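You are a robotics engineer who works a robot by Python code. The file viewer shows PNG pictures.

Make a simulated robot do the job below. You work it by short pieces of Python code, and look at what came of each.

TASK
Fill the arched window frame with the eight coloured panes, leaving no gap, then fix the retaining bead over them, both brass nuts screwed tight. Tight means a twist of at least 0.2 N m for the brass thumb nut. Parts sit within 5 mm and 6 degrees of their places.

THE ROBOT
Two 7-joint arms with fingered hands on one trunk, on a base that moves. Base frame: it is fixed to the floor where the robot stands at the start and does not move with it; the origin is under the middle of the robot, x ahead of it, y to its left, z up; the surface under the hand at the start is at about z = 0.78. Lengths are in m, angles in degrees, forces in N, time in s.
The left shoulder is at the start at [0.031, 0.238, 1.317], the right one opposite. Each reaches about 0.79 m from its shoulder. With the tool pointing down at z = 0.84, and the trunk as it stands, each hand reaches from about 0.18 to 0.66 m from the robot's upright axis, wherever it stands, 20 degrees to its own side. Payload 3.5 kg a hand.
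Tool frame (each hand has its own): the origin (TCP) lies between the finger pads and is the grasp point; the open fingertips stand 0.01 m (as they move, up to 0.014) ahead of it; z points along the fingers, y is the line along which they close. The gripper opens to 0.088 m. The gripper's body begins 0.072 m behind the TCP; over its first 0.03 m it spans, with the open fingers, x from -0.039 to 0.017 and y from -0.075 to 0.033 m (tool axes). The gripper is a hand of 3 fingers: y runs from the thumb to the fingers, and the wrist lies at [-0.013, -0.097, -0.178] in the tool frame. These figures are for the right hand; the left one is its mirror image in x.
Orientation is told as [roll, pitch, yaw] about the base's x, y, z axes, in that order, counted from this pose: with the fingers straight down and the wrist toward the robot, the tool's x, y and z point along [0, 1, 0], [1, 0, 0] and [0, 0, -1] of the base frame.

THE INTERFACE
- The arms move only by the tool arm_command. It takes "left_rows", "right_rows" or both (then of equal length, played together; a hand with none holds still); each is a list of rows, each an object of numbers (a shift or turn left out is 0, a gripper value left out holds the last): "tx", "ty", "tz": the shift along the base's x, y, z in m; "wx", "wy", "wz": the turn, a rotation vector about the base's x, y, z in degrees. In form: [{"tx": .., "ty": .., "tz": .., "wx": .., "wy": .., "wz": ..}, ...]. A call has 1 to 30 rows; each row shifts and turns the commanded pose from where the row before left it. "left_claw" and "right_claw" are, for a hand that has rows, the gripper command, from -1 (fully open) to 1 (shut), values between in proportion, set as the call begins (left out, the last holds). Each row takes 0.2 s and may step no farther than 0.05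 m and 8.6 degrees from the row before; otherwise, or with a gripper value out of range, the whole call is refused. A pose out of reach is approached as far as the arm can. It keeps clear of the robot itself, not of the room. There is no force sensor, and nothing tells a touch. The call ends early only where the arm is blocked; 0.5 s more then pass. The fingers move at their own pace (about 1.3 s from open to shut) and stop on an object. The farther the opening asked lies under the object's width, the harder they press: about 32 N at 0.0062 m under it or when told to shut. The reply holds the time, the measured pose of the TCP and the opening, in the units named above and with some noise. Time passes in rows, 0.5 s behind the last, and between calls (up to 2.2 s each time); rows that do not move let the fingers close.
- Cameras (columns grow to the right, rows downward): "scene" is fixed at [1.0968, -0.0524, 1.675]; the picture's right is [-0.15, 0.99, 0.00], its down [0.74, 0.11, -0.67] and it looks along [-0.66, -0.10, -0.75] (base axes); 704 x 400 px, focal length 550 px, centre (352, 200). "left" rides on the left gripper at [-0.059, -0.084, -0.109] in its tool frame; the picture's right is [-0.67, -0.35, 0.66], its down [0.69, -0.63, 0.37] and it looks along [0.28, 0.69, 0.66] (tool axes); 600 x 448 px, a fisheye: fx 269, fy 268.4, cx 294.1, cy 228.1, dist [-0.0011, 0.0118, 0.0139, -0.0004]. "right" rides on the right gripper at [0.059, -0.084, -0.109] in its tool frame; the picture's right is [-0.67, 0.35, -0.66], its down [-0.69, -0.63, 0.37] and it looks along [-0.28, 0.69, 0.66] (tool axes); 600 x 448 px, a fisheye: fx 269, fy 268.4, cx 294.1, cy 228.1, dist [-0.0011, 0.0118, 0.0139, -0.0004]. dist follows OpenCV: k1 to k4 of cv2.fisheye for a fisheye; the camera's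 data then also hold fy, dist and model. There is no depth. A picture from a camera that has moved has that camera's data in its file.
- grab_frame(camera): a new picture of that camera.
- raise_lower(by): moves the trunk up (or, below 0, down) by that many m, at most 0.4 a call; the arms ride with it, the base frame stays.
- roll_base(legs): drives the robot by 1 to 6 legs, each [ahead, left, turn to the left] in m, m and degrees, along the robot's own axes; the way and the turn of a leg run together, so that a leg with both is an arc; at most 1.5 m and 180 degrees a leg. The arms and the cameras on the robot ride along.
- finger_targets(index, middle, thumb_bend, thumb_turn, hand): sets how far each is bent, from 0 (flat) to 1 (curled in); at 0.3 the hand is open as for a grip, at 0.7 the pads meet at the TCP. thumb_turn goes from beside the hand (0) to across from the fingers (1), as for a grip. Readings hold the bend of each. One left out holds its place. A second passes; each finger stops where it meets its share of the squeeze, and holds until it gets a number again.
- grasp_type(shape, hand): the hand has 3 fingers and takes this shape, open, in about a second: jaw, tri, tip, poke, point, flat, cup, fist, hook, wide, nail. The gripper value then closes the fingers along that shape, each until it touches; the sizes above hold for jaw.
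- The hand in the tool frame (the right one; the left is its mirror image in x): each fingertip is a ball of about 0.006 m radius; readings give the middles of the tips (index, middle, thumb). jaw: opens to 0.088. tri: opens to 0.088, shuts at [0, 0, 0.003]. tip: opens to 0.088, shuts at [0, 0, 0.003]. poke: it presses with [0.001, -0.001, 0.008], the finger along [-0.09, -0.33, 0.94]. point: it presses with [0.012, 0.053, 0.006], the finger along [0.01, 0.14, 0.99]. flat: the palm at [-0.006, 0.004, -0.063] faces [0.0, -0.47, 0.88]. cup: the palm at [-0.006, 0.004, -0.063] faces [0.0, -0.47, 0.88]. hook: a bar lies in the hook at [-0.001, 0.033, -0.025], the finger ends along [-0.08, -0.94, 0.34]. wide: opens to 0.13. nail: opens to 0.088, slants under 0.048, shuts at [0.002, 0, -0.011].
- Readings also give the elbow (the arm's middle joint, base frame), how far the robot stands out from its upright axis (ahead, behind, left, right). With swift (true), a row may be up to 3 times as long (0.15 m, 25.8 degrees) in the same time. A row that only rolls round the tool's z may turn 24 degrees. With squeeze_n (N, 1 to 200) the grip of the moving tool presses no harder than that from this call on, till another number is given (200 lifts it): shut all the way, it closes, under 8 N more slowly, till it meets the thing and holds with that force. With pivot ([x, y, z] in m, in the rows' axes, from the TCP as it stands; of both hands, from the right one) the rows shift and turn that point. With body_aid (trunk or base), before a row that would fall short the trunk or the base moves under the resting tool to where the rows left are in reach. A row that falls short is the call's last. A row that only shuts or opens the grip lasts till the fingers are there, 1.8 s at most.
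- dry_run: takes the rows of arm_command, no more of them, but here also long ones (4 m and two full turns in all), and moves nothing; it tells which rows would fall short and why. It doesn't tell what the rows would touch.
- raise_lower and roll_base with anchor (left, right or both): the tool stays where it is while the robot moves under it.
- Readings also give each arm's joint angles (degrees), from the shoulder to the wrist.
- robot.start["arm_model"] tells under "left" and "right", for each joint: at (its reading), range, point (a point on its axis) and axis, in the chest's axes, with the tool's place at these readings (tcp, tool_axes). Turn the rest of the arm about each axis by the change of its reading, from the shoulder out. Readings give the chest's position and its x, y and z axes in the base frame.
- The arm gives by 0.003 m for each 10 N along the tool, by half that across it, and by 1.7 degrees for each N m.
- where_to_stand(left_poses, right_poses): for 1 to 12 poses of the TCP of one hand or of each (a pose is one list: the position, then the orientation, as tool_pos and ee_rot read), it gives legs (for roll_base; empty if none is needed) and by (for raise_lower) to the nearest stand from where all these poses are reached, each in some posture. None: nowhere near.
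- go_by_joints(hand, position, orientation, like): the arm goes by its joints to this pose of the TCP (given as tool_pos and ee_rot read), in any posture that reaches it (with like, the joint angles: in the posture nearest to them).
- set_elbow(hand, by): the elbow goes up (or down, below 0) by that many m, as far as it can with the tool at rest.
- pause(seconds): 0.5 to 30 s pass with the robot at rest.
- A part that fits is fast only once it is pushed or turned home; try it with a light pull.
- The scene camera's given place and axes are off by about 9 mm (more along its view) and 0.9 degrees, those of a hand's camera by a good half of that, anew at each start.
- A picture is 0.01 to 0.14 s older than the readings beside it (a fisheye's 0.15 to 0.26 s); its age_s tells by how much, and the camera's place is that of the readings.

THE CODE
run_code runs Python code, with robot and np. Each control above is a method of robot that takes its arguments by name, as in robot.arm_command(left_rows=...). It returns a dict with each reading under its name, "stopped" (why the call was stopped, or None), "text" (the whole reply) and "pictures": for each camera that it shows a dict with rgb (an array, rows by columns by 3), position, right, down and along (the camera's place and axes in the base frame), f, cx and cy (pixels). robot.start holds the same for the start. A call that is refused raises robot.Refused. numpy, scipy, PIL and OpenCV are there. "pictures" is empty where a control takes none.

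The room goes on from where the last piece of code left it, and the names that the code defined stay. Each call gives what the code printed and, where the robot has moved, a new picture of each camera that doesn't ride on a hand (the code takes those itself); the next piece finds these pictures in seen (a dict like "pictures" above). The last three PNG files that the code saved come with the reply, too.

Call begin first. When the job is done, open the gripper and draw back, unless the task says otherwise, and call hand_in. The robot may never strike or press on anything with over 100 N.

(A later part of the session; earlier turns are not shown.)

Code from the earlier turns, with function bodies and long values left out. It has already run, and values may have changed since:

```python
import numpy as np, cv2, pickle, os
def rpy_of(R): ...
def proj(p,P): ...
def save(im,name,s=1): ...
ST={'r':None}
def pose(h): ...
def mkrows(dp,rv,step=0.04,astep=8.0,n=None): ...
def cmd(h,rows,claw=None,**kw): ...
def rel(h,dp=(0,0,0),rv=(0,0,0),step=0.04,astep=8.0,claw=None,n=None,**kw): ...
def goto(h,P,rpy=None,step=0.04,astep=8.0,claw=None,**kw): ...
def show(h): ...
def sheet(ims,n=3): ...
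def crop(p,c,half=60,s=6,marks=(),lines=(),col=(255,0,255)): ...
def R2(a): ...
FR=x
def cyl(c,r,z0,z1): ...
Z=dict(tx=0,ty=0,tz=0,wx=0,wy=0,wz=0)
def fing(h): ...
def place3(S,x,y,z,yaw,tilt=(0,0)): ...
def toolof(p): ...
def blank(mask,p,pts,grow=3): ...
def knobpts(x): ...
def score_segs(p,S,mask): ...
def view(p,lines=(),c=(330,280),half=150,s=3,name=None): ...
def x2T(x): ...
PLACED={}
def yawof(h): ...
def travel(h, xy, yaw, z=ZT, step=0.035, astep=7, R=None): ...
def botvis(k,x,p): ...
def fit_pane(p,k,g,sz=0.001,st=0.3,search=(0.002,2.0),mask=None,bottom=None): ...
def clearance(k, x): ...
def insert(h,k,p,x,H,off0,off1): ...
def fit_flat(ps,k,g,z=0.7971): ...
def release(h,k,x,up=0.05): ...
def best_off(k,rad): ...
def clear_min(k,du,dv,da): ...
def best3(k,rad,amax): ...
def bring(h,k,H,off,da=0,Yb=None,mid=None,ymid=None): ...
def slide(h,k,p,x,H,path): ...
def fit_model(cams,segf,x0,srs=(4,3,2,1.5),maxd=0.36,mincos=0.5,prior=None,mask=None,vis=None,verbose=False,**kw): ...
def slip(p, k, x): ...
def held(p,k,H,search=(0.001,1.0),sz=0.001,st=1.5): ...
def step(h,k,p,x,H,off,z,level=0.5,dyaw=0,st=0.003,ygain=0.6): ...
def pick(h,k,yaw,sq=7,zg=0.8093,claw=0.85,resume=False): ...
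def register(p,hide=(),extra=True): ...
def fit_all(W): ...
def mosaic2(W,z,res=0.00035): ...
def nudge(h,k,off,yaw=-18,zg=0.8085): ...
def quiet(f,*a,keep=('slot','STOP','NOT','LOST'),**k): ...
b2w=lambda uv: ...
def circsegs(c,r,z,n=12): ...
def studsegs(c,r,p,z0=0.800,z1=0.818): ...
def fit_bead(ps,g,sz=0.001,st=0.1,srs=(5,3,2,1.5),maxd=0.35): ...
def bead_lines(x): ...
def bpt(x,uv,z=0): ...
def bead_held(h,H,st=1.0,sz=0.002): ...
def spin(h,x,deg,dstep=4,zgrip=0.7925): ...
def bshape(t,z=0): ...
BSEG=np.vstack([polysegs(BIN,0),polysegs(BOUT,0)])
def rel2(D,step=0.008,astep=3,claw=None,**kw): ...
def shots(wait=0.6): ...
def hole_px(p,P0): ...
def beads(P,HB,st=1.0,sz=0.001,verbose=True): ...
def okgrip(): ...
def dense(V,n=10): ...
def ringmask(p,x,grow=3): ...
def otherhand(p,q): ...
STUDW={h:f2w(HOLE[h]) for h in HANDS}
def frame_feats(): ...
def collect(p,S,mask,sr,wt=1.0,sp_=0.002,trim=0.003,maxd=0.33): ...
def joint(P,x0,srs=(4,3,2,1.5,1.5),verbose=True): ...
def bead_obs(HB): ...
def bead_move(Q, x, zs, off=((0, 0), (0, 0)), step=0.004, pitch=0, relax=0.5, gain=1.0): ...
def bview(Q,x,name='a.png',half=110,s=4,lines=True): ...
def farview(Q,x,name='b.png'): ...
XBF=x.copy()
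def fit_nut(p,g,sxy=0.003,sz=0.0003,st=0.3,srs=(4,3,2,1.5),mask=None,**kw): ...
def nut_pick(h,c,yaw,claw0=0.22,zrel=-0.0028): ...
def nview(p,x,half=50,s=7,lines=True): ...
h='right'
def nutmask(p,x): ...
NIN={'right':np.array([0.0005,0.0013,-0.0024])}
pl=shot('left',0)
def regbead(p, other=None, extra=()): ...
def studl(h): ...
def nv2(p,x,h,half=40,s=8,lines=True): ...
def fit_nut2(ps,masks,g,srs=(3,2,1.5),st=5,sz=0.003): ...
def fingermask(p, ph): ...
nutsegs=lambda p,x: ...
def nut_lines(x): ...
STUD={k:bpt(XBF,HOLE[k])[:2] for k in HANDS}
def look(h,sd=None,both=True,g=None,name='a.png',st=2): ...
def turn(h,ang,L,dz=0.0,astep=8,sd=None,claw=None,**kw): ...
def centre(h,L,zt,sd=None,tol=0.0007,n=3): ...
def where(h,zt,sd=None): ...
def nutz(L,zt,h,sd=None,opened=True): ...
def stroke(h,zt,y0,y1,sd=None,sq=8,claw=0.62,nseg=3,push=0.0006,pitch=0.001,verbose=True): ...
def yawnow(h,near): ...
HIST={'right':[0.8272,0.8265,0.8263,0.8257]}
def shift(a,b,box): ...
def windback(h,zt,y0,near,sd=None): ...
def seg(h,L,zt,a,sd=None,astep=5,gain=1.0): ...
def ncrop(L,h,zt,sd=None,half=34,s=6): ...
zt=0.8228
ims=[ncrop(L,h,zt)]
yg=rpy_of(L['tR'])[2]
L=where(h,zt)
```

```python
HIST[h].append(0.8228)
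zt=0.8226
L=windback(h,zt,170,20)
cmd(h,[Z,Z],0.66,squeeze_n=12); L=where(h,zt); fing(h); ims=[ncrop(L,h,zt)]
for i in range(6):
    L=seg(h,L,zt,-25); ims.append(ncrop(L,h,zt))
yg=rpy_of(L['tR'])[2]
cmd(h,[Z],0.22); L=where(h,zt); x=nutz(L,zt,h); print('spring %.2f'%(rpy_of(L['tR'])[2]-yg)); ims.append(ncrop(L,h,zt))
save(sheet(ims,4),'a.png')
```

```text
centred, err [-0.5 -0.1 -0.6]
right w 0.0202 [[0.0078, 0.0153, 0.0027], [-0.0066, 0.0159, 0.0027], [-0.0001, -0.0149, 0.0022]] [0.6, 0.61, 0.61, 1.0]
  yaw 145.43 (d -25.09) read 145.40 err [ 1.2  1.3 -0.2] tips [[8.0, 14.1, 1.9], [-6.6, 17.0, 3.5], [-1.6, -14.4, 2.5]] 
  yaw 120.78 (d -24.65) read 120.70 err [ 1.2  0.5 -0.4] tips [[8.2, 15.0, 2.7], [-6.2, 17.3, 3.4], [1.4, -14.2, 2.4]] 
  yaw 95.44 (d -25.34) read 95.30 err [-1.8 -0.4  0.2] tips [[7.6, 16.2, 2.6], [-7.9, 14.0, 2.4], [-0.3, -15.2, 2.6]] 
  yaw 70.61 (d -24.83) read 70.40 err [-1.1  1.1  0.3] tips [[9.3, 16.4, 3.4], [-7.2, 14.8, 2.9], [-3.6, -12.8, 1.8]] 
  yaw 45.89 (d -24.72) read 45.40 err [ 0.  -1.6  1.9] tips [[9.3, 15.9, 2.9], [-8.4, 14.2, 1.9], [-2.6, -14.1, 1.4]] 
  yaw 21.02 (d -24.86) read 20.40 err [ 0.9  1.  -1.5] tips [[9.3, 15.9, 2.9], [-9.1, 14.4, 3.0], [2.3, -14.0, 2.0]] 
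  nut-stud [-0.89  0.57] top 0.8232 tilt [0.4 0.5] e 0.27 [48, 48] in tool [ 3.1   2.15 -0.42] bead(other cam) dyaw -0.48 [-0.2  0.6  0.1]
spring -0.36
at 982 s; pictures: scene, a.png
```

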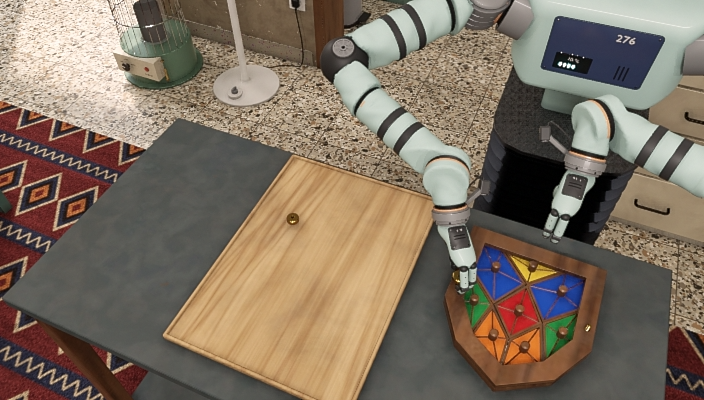

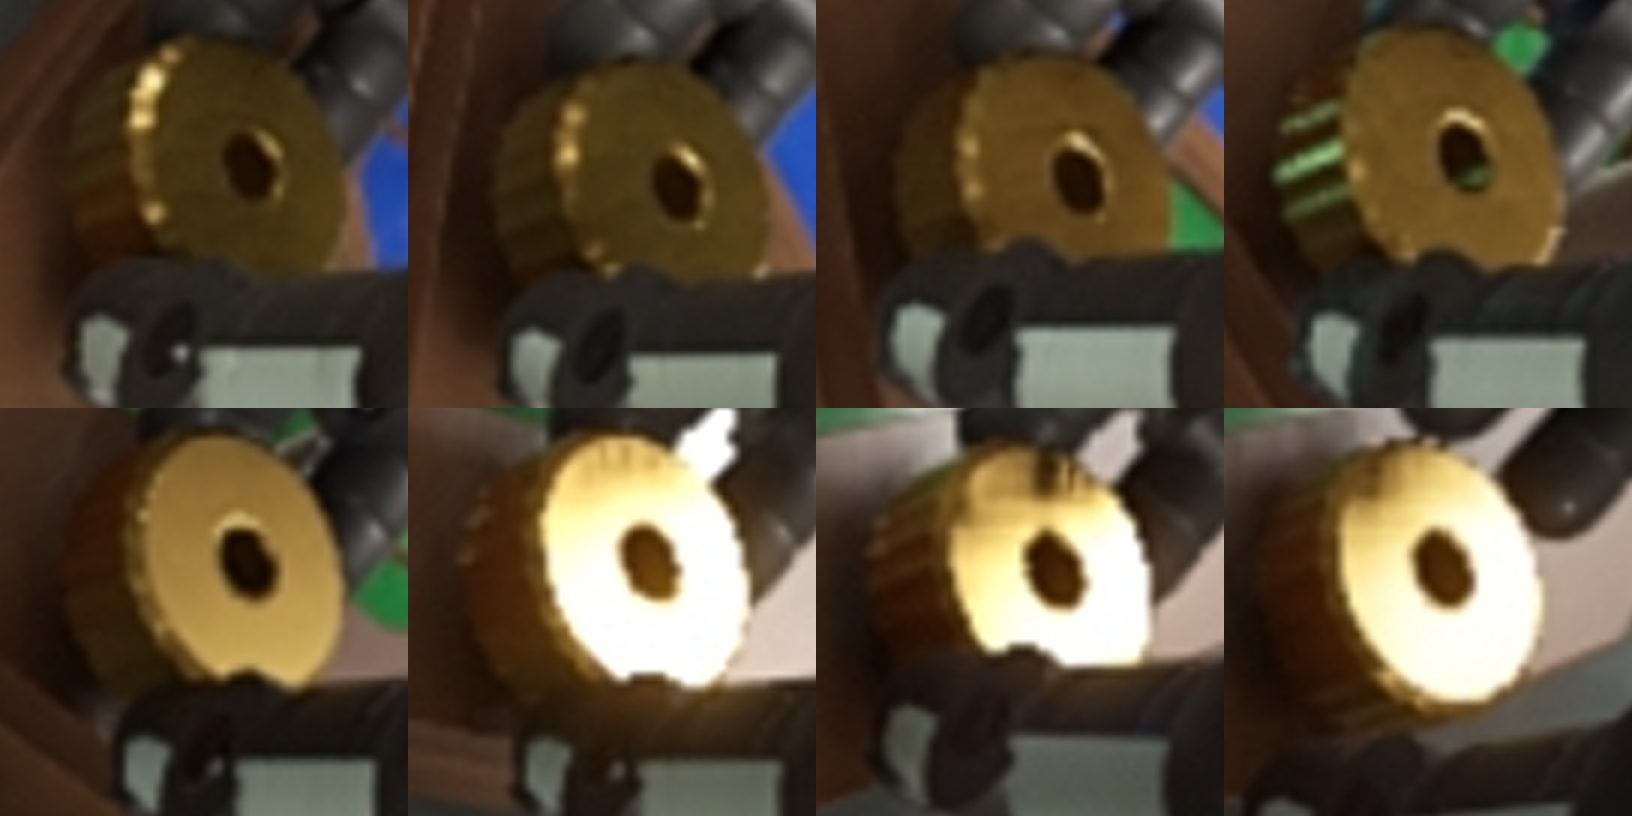

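```python
po=L['po']
print('panes',shift(pl,po,(345,170,440,300)),'room',shift(pl,po,(100,20,260,140)),'floor',shift(pl,po,(100,340,240,440)))
for nm,box in dict(cornerR=(495,185,545,235),cornerL=(262,362,312,412),knobB=(380,185,425,230),knobY=(345,255,390,300),knobR=(300,185,345,230),tray=(480,90,560,150)).items(): print(nm,shift(pl,po,box))
A=cv2.cvtColor(pl['rgb'],cv2.COLOR_RGB2GRAY);B=cv2.cvtColor(po['rgb'],cv2.COLOR_RGB2GRAY)
D=np.dstack([A,B,B])[90:420,230:560]
save(cv2.resize(np.clip(D*1.6,0,255).astype(np.uint8),None,fx=3.5,fy=3.5,interpolation=cv2.INTER_CUBIC),'a.png')
```

```text
panes [0.21 1.74] room [0.02 0.07] floor [0.08 0.1 ]
cornerR [-0.26  1.31]
cornerL [-1.16  0.05]
knobB [0.73 1.82]
knobY [0.85 1.81]
knobR [1.   1.05]
tray [-0.2   0.43]
at 982 s; pictures: a.png
```

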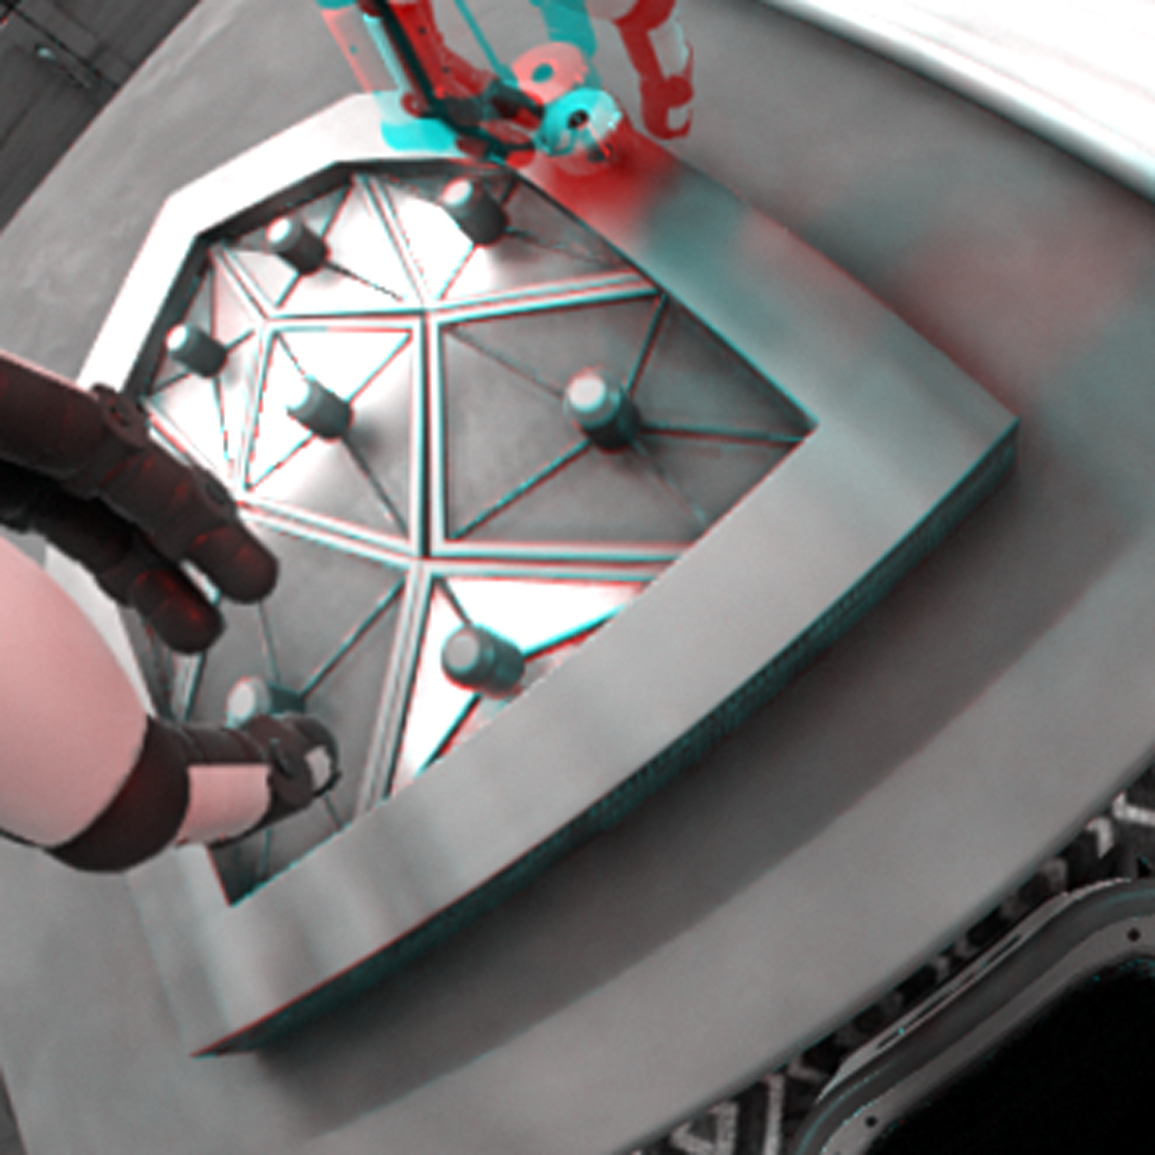

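```python
STUD0={k:v.copy() for k,v in STUD.items()}
STUD[h]=STUD0[h]+[-0.0008,0.0005]
zt=0.8230
def beadyaw(L,h,zt,sd=None):
    sd=sd or h; ex=[np.vstack(cyl(STUD[sd],0.013,zt-0.017,zt))]
    qo,xo,e,n=regbead(L['po'],L['p'],ex); L['qo']=qo; return xo[3]-XBF[3]
def ocrop(L,zt,sd,half=17,s=12):
    q=L['qo']; return crop(q,proj(q,np.r_[STUD[sd],zt-0.005]),half,s)
L=windback(h,zt,50,20); nutz(L,zt,h); ims=[ocrop(L,zt,h)]; po_a=L['po']
cmd(h,[Z,Z],0.70,squeeze_n=20); L=where(h,zt); fing(h); print('yaw %.2f'%rpy_of(L['tR'])[2],'bead',round(beadyaw(L,h,zt),2)); ims.append(ocrop(L,zt,h))
for i in range(4):
    L=seg(h,L,zt,-7.5,astep=2.5,gain=0.3); by=beadyaw(L,h,zt); print('     bead yaw %.2f'%by); ims.append(ocrop(L,zt,h))
    if by<-2.5: break
yg=rpy_of(L['tR'])[2]; yr=rpy_of(pose(h)[1])[2]
cmd(h,[Z],0.22); L=where(h,zt); x=nutz(L,zt,h); print('spring %.2f  by readings %.2f'%(rpy_of(L['tR'])[2]-yg,rpy_of(pose(h)[1])[2]-yr)); ims.append(ocrop(L,zt,h))
save(sheet(ims,4),'a.png')
```

```text
centred, err [ 1.3 -4.5  2.7]
  nut-stud [ 0.52 -0.27] top 0.8232 tilt [0.9 1.1] e 0.38 [15, 49] in tool [-3.84 -0.84 -5.49] bead(other cam) dyaw -0.40 [-0.2  0.5 -0. ]
right w 0.0175 [[0.008, 0.0146, 0.0035], [-0.0072, 0.014, 0.0035], [-0.0005, -0.0153, 0.0016]] [0.62, 0.63, 0.61, 1.0]
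yaw 50.12 bead -0.36
  yaw 43.08 (d -7.04) read 42.60 err [ 0.4  0.1 -0.2] tips [[8.0, 14.6, 3.5], [-6.9, 15.0, 2.8], [-1.3, -14.9, 2.1]] 
     bead yaw -0.38
  yaw 35.44 (d -7.64) read 35.00 err [ 1.1 -1.7 -0.3] tips [[6.9, 13.3, 2.9], [-8.5, 15.6, 3.1], [2.2, -14.7, 1.5]] 
     bead yaw -0.36
  yaw 27.77 (d -7.67) read 27.50 err [ 1.1 -3.   0.3] tips [[9.3, 12.2, 2.0], [-6.6, 14.9, 3.6], [-0.6, -15.2, 2.0]] 
     bead yaw -0.21
  yaw 20.26 (d -7.51) read 20.20 err [ 1.3 -2.8 -0.6] tips [[6.1, 12.1, 2.9], [-6.5, 15.8, 2.8], [-0.9, -15.4, 2.3]] 
     bead yaw -0.05
  nut-stud [-0.23 -0.67] top 0.8229 tilt [0.5 0.4] e 0.21 [46, 48] in tool [-0.74  2.25 -1.43] bead(other cam) dyaw 0.01 [ 0.3 -1.2 -0. ]
spring -0.38  by readings -0.40
at 999 s; pictures: scene, a.png
```

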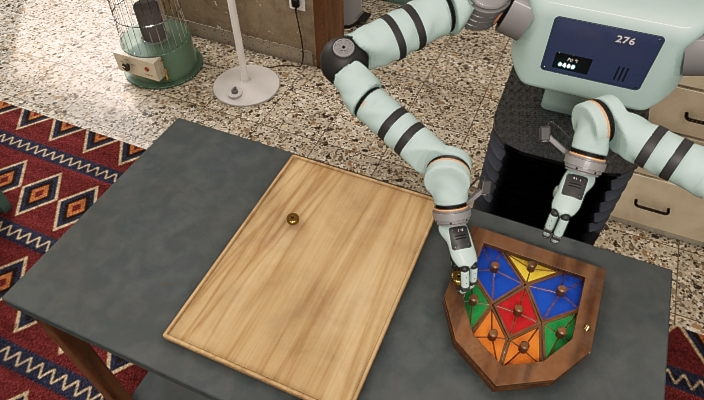

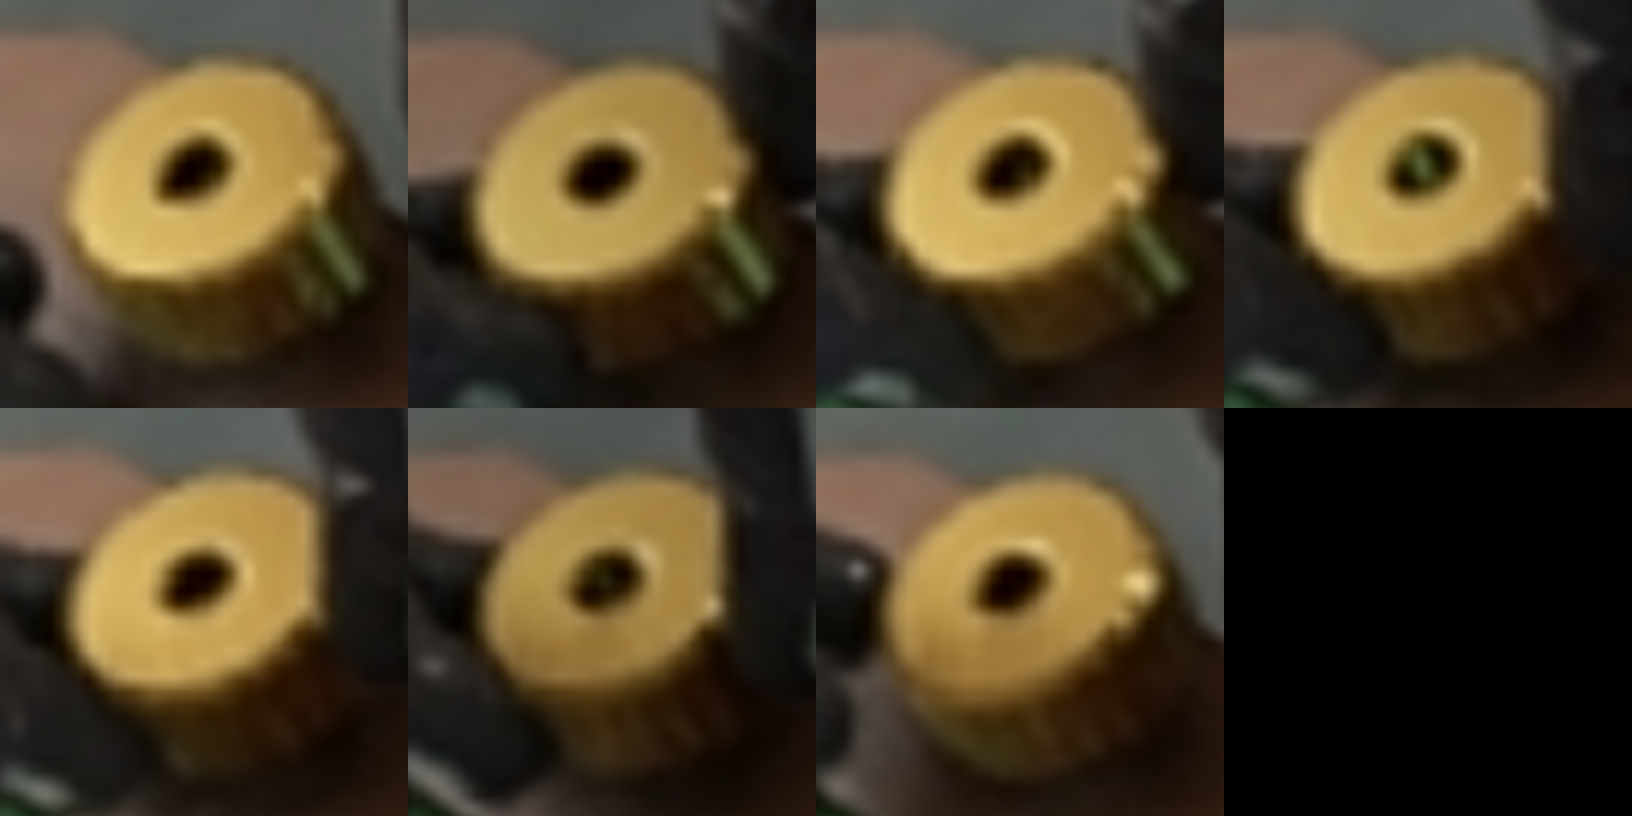

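```python
LASTX={}
def regbead(p,other=None,extra=()):
    m=p['mask'].copy()
    if other is not None: m=blank(m,p,otherhand(p,other),2)
    for pts in extra: m=blank(m,p,pts,2)
    for kk,xx in PLACED.items(): m=blank(m,p,knobpts(xx),1)
    q=dict(p); q['mask']=m; best=None
    for g,srs in ((XBF,(9,6,4,2,1.5)),(LASTX.get(p['hand'],XBF),(5,3,2,1.5))):
        g=np.array(g,float); g[4:]=XBF[4:]
        x,e,n=fit_bead([q],g,sz=0.001,st=0.15,srs=srs)
        s=score_segs(q,np.concatenate([np.stack([A+(B-A)*t,A+(B-A)*(t+0.25)]) [None] for A,B in place3(BSEG,*x[:4],x[4:]) for t in (0,0.25,0.5,0.75)]),m)
        if best is None or s>best[0]: best=(s,x,e,n)
    s,x,e,n=best; LASTX[p['hand']]=x.copy()
    t1,R1=x2T(x); t0,R0=x2T(XBF); Rr=R0@R1.T
    o=dict(p); o['position']=t0+Rr@(p['position']-t1)
    for k in ('right','down','along'): o[k]=Rr@np.asarray(p[k])
    return o,x,e,n
L=where(h,zt); x=nutz(L,zt,h); print(L['xb']-XBF,L['e'],L['n'])
BL=[np.linspace(A,B,20) for A,B in place3(BSEG,*XBF[:4],XBF[4:])]
save(view(L['ps'][0],BL,c=(300,224),half=224,s=2),'a.png'); save(view(L['qo'],BL,c=(360,224),half=200,s=2),'b.png')
```

```text
nut-stud [-0.1  -0.74] top 0.8228 tilt [0.4 0.1] e 0.28 [45, 48] in tool [-0.95  2.17 -1.29] bead(other cam) dyaw 0.01 [ 0.3 -1.1 -0.1]
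[ 0.0026  0.      0.0013 -0.0652  0.1053 -0.1133] 0.14735636786608855 502
at 1000 s; pictures: scene, a.png, b.png
```

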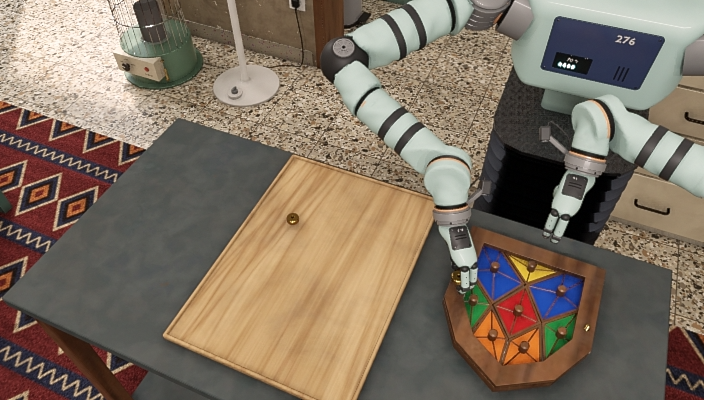

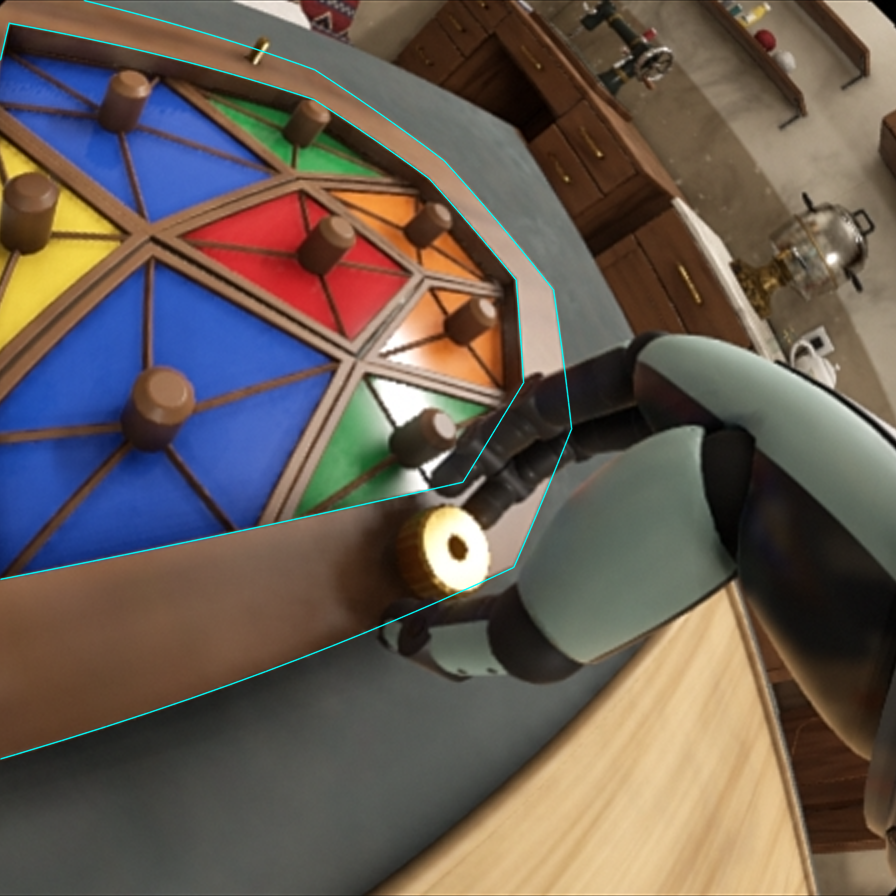

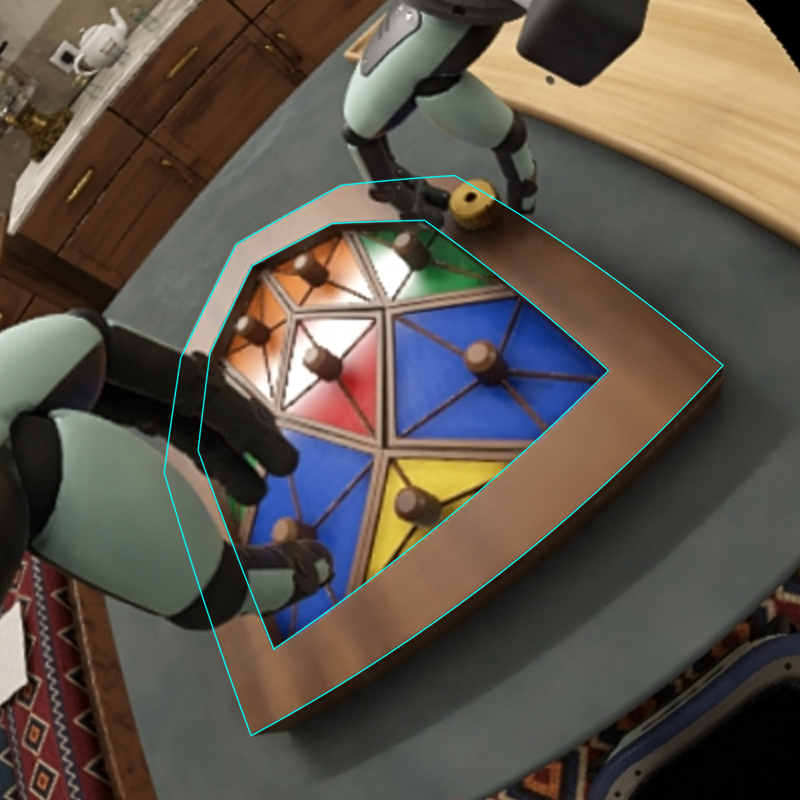

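```python
STUD[h]=STUD0[h]+[-0.0008,0.0]
NIN['right']=np.array([0.0003,0.0010,-0.0028])
zt=0.8228
def twist(h,zt,y0,near,sq,claw,steps,sd=None):
    sd=sd or h
    L=windback(h,zt,y0,near,sd); nutz(L,zt,h,sd); ims=[ocrop(L,zt,sd)]; b0=beadyaw(L,h,zt,sd); ya=rpy_of(L['tR'])[2]; yra=rpy_of(pose(h)[1])[2]
    cmd(h,[Z,Z,Z],claw,squeeze_n=sq); L=where(h,zt,sd); fing(h); print('yaw open %.2f (read %.2f) gripped %.2f'%(ya,yra,rpy_of(L['tR'])[2]),'bead',round(beadyaw(L,h,zt,sd),2)); ims.append(ocrop(L,zt,sd))
    tot=0
    for a in steps:
        L=seg(h,L,zt,a,sd,astep=2.5,gain=0.3); by=beadyaw(L,h,zt,sd); tot+=a
        print('     lag %.2f'%((rpy_of(pose(h)[1])[2]-yra-tot+180)%360-180),'bead yaw %.2f'%by,'w',ST['r'][h+'_gripper_width']); ims.append(ocrop(L,zt,sd))
        if abs(by-b0)>2.5: print('frame turns'); break
    yg=rpy_of(L['tR'])[2]; yr=rpy_of(pose(h)[1])[2]
    cmd(h,[Z],0.22); L=where(h,zt,sd); x=nutz(L,zt,h,sd); print('spring %.2f  by readings %.2f'%(rpy_of(L['tR'])[2]-yg,rpy_of(pose(h)[1])[2]-yr)); ims.append(ocrop(L,zt,sd))
    save(sheet(ims,4),'a.png'); return L
L=twist(h,zt,50,20,30,1.0,[-7.5]*4)
```

```text
centred, err [-0.   0.3 -0.1]
  nut-stud [-0.31 -0.25] top 0.8231 tilt [0.2 0.3] e 0.32 [46, 50] in tool [ 0.59  0.83 -2.94] bead(other cam) dyaw 0.03 [ 0.3 -1.2 -0.2]
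right w 0.0156 [[0.0068, 0.0144, 0.0037], [-0.0088, 0.0136, 0.0032], [-0.0002, -0.0144, 0.0026]] [0.62, 0.64, 0.61, 1.0]
yaw open 49.90 (read 49.80) gripped 49.89 bead 0.08
  yaw 42.60 (d -7.28) read 42.70 err [-0.7 -0.2 -0.3] tips [[3.1, 12.8, 3.1], [-4.6, 13.2, 3.2], [-3.1, -16.0, 1.6]] 
     lag 0.40 bead yaw 0.09 w 0.0131
  yaw 35.66 (d -6.94) read 35.00 err [-2.6  5.9 -0.2] tips [[8.4, 15.0, 4.0], [-8.3, 5.6, 1.0], [0.7, -13.5, 1.1]] 
     lag 0.20 bead yaw -0.58 w 0.0109
  yaw 28.75 (d -6.91) read 27.70 err [-1.5  3.3 -0.4] tips [[8.2, 15.7, 3.7], [-8.7, 7.7, 2.0], [0.5, -13.2, 1.6]] 
     lag 0.40 bead yaw -1.00 w 0.0115
  yaw 21.46 (d -7.29) read 20.40 err [-2.3  7.5  0.2] tips [[5.6, 15.3, 2.6], [-8.3, 5.9, 1.8], [0.4, -12.7, 0.3]] 
     lag 0.60 bead yaw -1.25 w 0.0118
  nut-stud [-0.61 -0.39] top 0.8230 tilt [ 0.2 -0.2] e 0.34 [49, 50] in tool [ 5.41  0.57 -2.68] bead(other cam) dyaw -1.27 [-0.8  8.7  0. ]
spring 0.13  by readings 0.00
at 1016 s; pictures: scene, a.png
```

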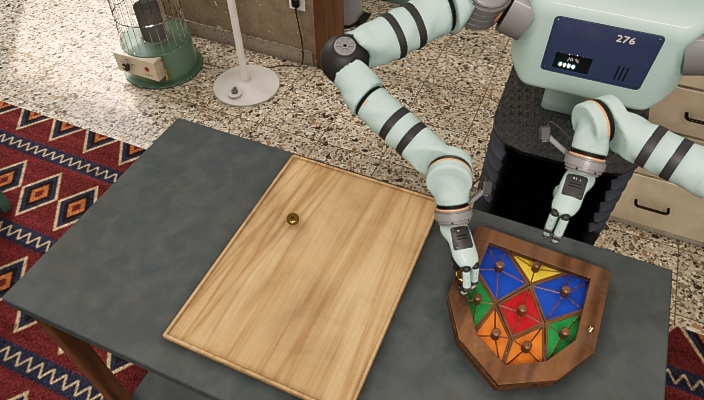

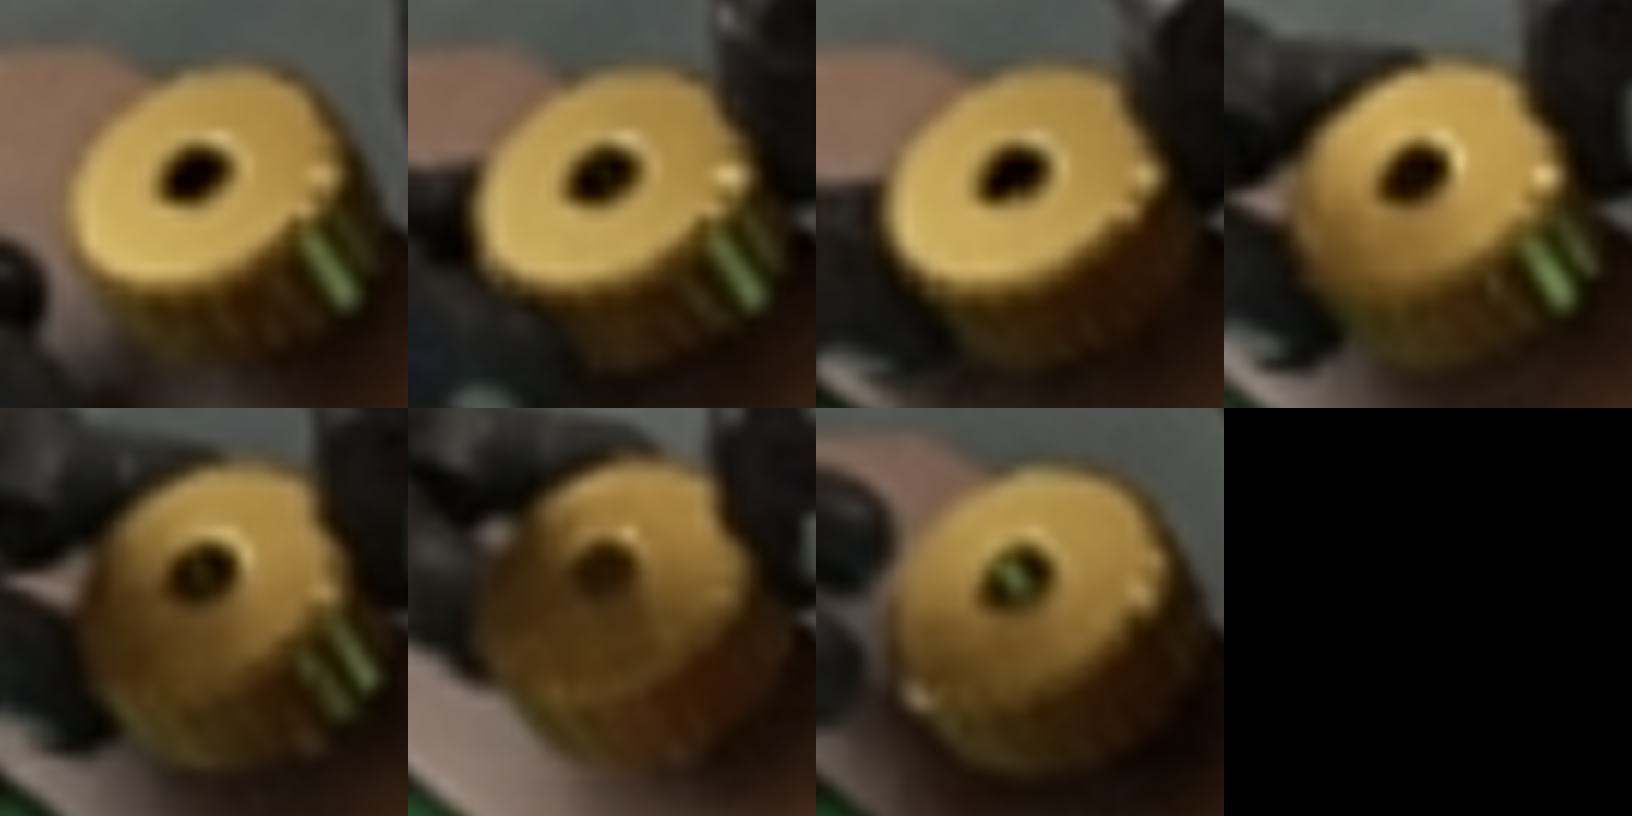

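```python
print({k:np.round(v,4) for k,v in PLACED.items()}); print(np.round(BSEG,4).tolist()); print(FR)
L=where(h,zt); nutz(L,zt,h); print(LASTX)
save(L['po']['rgb'],'a.png',2)
```

```text
{'b2': array([  0.5065,   0.2493,   0.7965, -15.9506,   0.    ,   0.    ]), 'yel': array([  0.4598,   0.1985,   0.7965, -15.7571,   0.    ,   0.    ]), 'b1': array([  0.4721,   0.129 ,   0.7965, -15.8975,   0.    ,   0.    ]), 'g2': array([  0.5508,   0.0895,   0.7965, -16.0813,   0.    ,   0.    ]), 'g1': array([  0.5935,   0.2414,   0.7965, -16.3143,   0.    ,   0.    ]), 'o2': array([  0.6165,   0.1243,   0.7965, -14.9883,   0.    ,   0.    ]), 'o1': array([  0.6311,   0.1763,   0.7965, -16.5236,   0.    ,   0.    ]), 'red': array([  0.5604,   0.1697,   0.7965, -17.2432,   0.    ,   0.    ])}
[[[0.0058, 0.0971, 0.0], [0.1444, 0.0971, 0.0]], [[0.1444, 0.0971, 0.0], [0.2057, 0.0603, 0.0]], [[0.2057, 0.0603, 0.0], [0.2415, 0.0, 0.0]], [[0.2415, 0.0, 0.0], [0.2057, -0.0603, 0.0]], [[0.2057, -0.0603, 0.0], [0.1444, -0.0971, 0.0]], [[0.1444, -0.0971, 0.0], [0.0058, -0.0971, 0.0]], [[0.0058, -0.0971, 0.0], [0.0058, 0.0971, 0.0]], [[-0.027, 0.1299, 0.0], [0.1535, 0.1299, 0.0]], [[0.1535, 0.1299, 0.0], [0.2297, 0.0842, 0.0]], [[0.2297, 0.0842, 0.0], [0.2797, 0.0, 0.0]], [[0.2797, 0.0, 0.0], [0.2297, -0.0842, 0.0]], [[0.2297, -0.0842, 0.0], [0.1535, -0.1299, 0.0]], [[0.1535, -0.1299, 0.0], [-0.027, -0.1299, 0.0]], [[-0.027, -0.1299, 0.0], [-0.027, 0.1299, 0.0]]]
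[  0.4391   0.2035 -15.8687   0.797    0.1029   0.146    0.0645   0.21     0.2483   0.027 ]
  nut-stud [-0.44 -0.29] top 0.8230 tilt [-0.1  0. ] e 0.27 [50, 50] in tool [ 5.8   0.16 -3.05] bead(other cam) dyaw -1.29 [-0.8  8.8  0.1]
{'right': array([  0.4406,   0.212 ,   0.808 , -17.1745,   0.1392,   0.0341]), 'left': array([  0.4384,   0.2122,   0.8066, -17.1417,   0.1752,   0.0563])}
at 1016 s; pictures: scene, a.png
```

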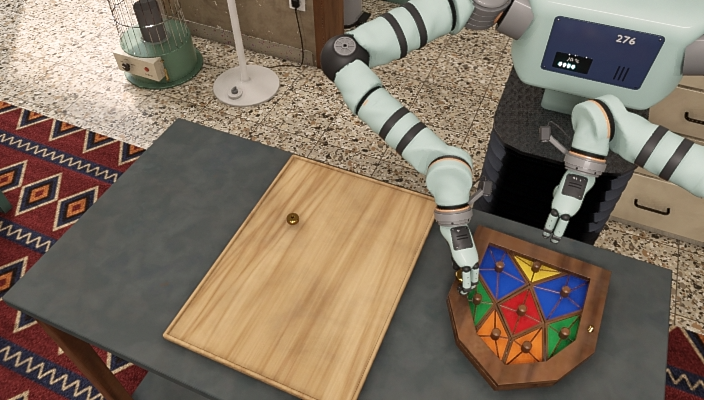

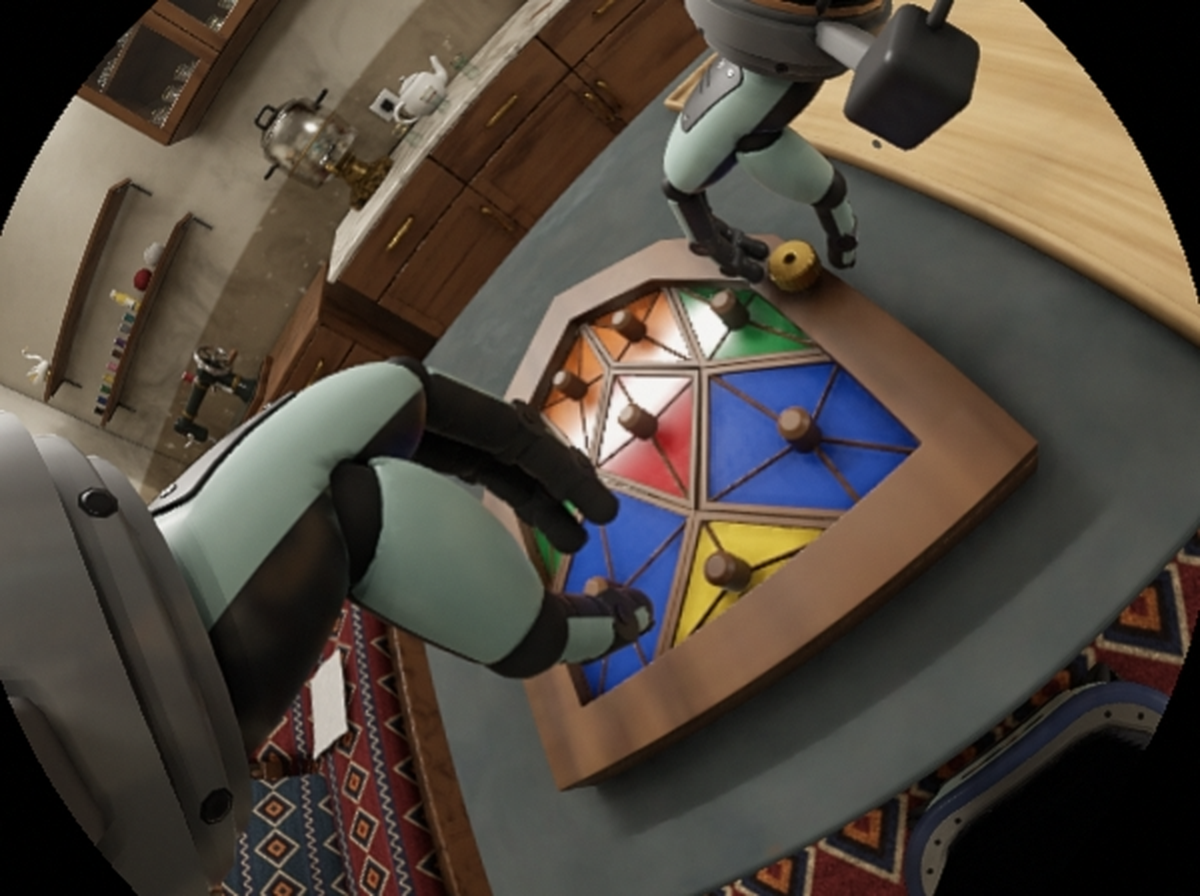

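```python
XBF00=XBF.copy()
def rebase(xn):
    global XBF,FR
    d=xn[3]-XBF[3]; f=lambda q:(np.asarray(q)-XBF[:2])@R2(d).T+xn[:2]
    for D in (STUD,STUD0,STUDW):
        for k in D: D[k]=f(D[k])
    for k in PLACED:
        v=PLACED[k].copy(); v[:2]=f(v[:2]); v[3]+=d; PLACED[k]=v
    FR=FR.copy(); FR[:2]=f(FR[:2]); FR[2]+=d
    XBF=XBF.copy(); XBF[:2]=xn[:2]; XBF[3]=xn[3]
STUD[h]=STUD0[h]+[-0.0011,-0.0002]
rebase(np.array([0.4386,0.2122,0.8065,-17.15]))
L=where(h,zt); L=centre(h,L,zt); L=windback(h,zt,125,20); nutz(L,zt,h); show(h)
PP=bpt(XBF,(-0.0106,-0.045)); print(PP)
cmd('left',[Z,Z],0.95,squeeze_n=10)
print(travel('left',PP[:2],-20,z=0.85,step=0.02)); goto('left',[*PP[:2],0.825],[0,0,-20],step=0.008); show('left'); fing('left')
L=where(h,zt); nutz(L,zt,h); tpl,tRl=toolof(L['qo']); print('left tcp in bead',np.round((tpl[:2]-XBF[:2])@R2(XBF[3]),4),tpl[2])
save(L['po']['rgb'],'a.png',2); save(L['p']['rgb'],'b.png',2)
```

```text
centred, err [ 0.4 -0.2  0.1]
  centred, err [0.3 0.1 0.4]
  nut-stud [-0.58  0.42] top 0.8224 tilt [-0.4  0.1] e 0.48 [43, 31] in tool [ 0.26  1.62 -2.8 ] bead(other cam) dyaw 0.02 [-0.4  0.1  0.1]
right [0.5134, 0.066, 0.8207] [0.0, 0.4, 125.1] w 0.0354 q [78.7, 40.0, -74.5, 66.9, 149.6, -100.0, -71.6] elb [0.3197, -0.1146, 1.0639] t 1024.7
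[0.4152 0.1723 0.8065]
True
left [0.4147, 0.1721, 0.8224] [-0.2, 0.1, -19.9] w 0.0029 q [74.9, 24.2, -82.0, 119.1, 69.9, -120.8, 142.8] elb [0.4629, 0.4687, 1.0119] t 1029.0
left w 0.0029 [[-0.0073, 0.0075, 0.003], [0.0068, 0.0071, 0.0036], [0.0004, -0.0071, 0.0025]] [0.69, 0.69, 0.69, 1.0]
  nut-stud [-0.5  -0.65] top 0.8237 tilt [-1.2  0.2] e 0.38 [45, 37] in tool [ 0.81  0.74 -4.16] bead(other cam) dyaw 0.18 [ 0.1 -0.2  0.2]
left tcp in bead [-0.0107 -0.045 ] 0.8233397753024397
at 1030 s; pictures: scene, a.png, b.png
```

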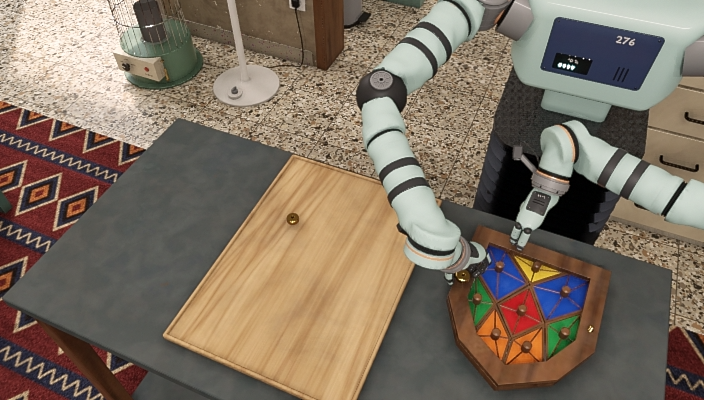

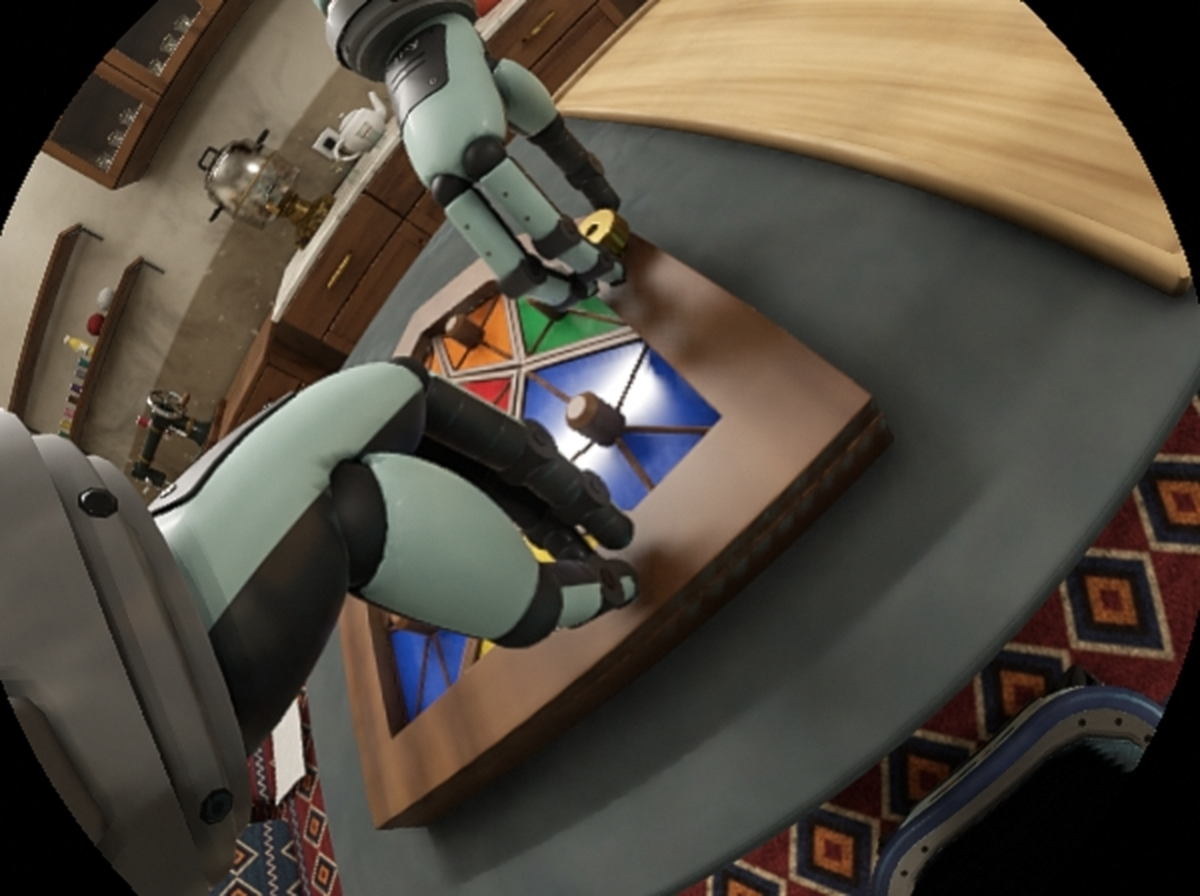

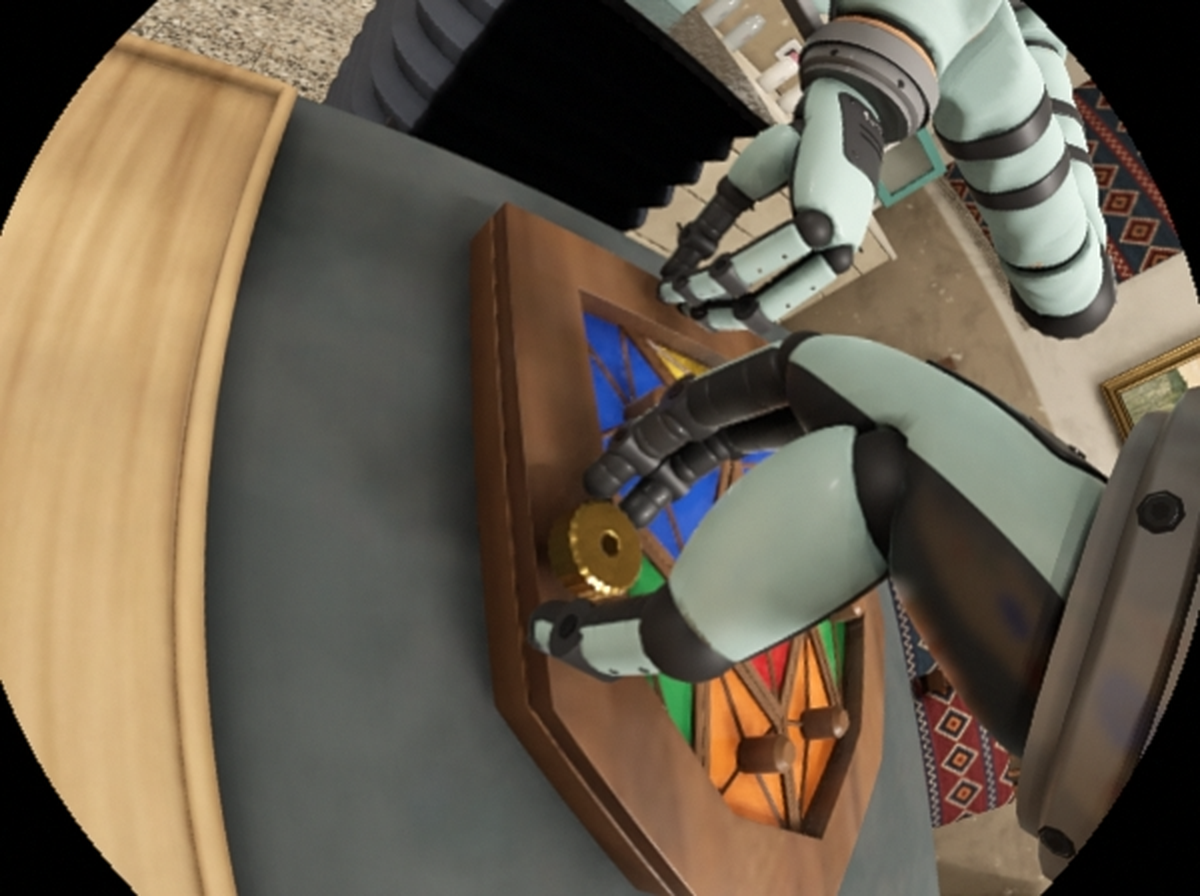

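```python
z0=pose('left')[0][2]; tot=0
for dz in (-0.006,-0.002,-0.002,-0.002,-0.002,-0.001):
    rel('left',[0,0,dz],step=0.002); tot+=dz
    print('cmd %.1f got %.1f'%(tot*1000,(pose('left')[0][2]-z0)*1000),np.round(rpy_of(pose('left')[1]),1),np.round(np.array(ST['r']['left_fingertips'])*1000,1).tolist())
L=where(h,zt); nutz(L,zt,h); tpl,tRl=toolof(L['qo']); print('left tcp in bead',np.round((tpl[:2]-XBF[:2])@R2(XBF[3]),4),tpl[2])
save(L['po']['rgb'],'a.png',2)
```

```text
cmd -6.0 got -5.2 [ -0.3   0.  -19.9] [[-7.3, 7.5, 3.0], [6.8, 7.1, 3.6], [0.4, -7.1, 2.5]]
cmd -8.0 got -5.4 [ -0.2   0.1 -20. ] [[-7.9, 6.6, 2.9], [6.8, 7.1, 3.6], [0.1, -8.0, 2.1]]
cmd -10.0 got -5.1 [ -0.3   0.  -20. ] [[-7.1, 7.7, 2.9], [6.8, 7.1, 3.6], [0.6, -6.5, 2.3]]
cmd -12.0 got -4.6 [ -0.3   0.2 -20. ] [[-7.1, 7.7, 2.9], [6.8, 7.1, 3.6], [0.0, -7.8, 3.1]]
cmd -14.0 got -7.4 [ -0.5  -0.3 -19.9] [[-7.1, 3.2, 2.1], [6.9, 3.8, 1.3], [-1.1, -3.6, 0.0]]
cmd -15.0 got -7.6 [ -0.4  -0.5 -19.8] [[-6.0, 4.2, 2.0], [6.9, 3.8, 1.3], [-0.5, -1.1, -0.7]]
  nut-stud [-0.22 -0.51] top 0.8235 tilt [-0.4  0.3] e 0.36 [44, 39] in tool [ 0.08  0.66 -3.85] bead(other cam) dyaw 0.19 [ 0.7  0.5 -0.8]
left tcp in bead [-0.0071 -0.0467] 0.8164938188826452
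at 1034 s; pictures: scene, a.png
```

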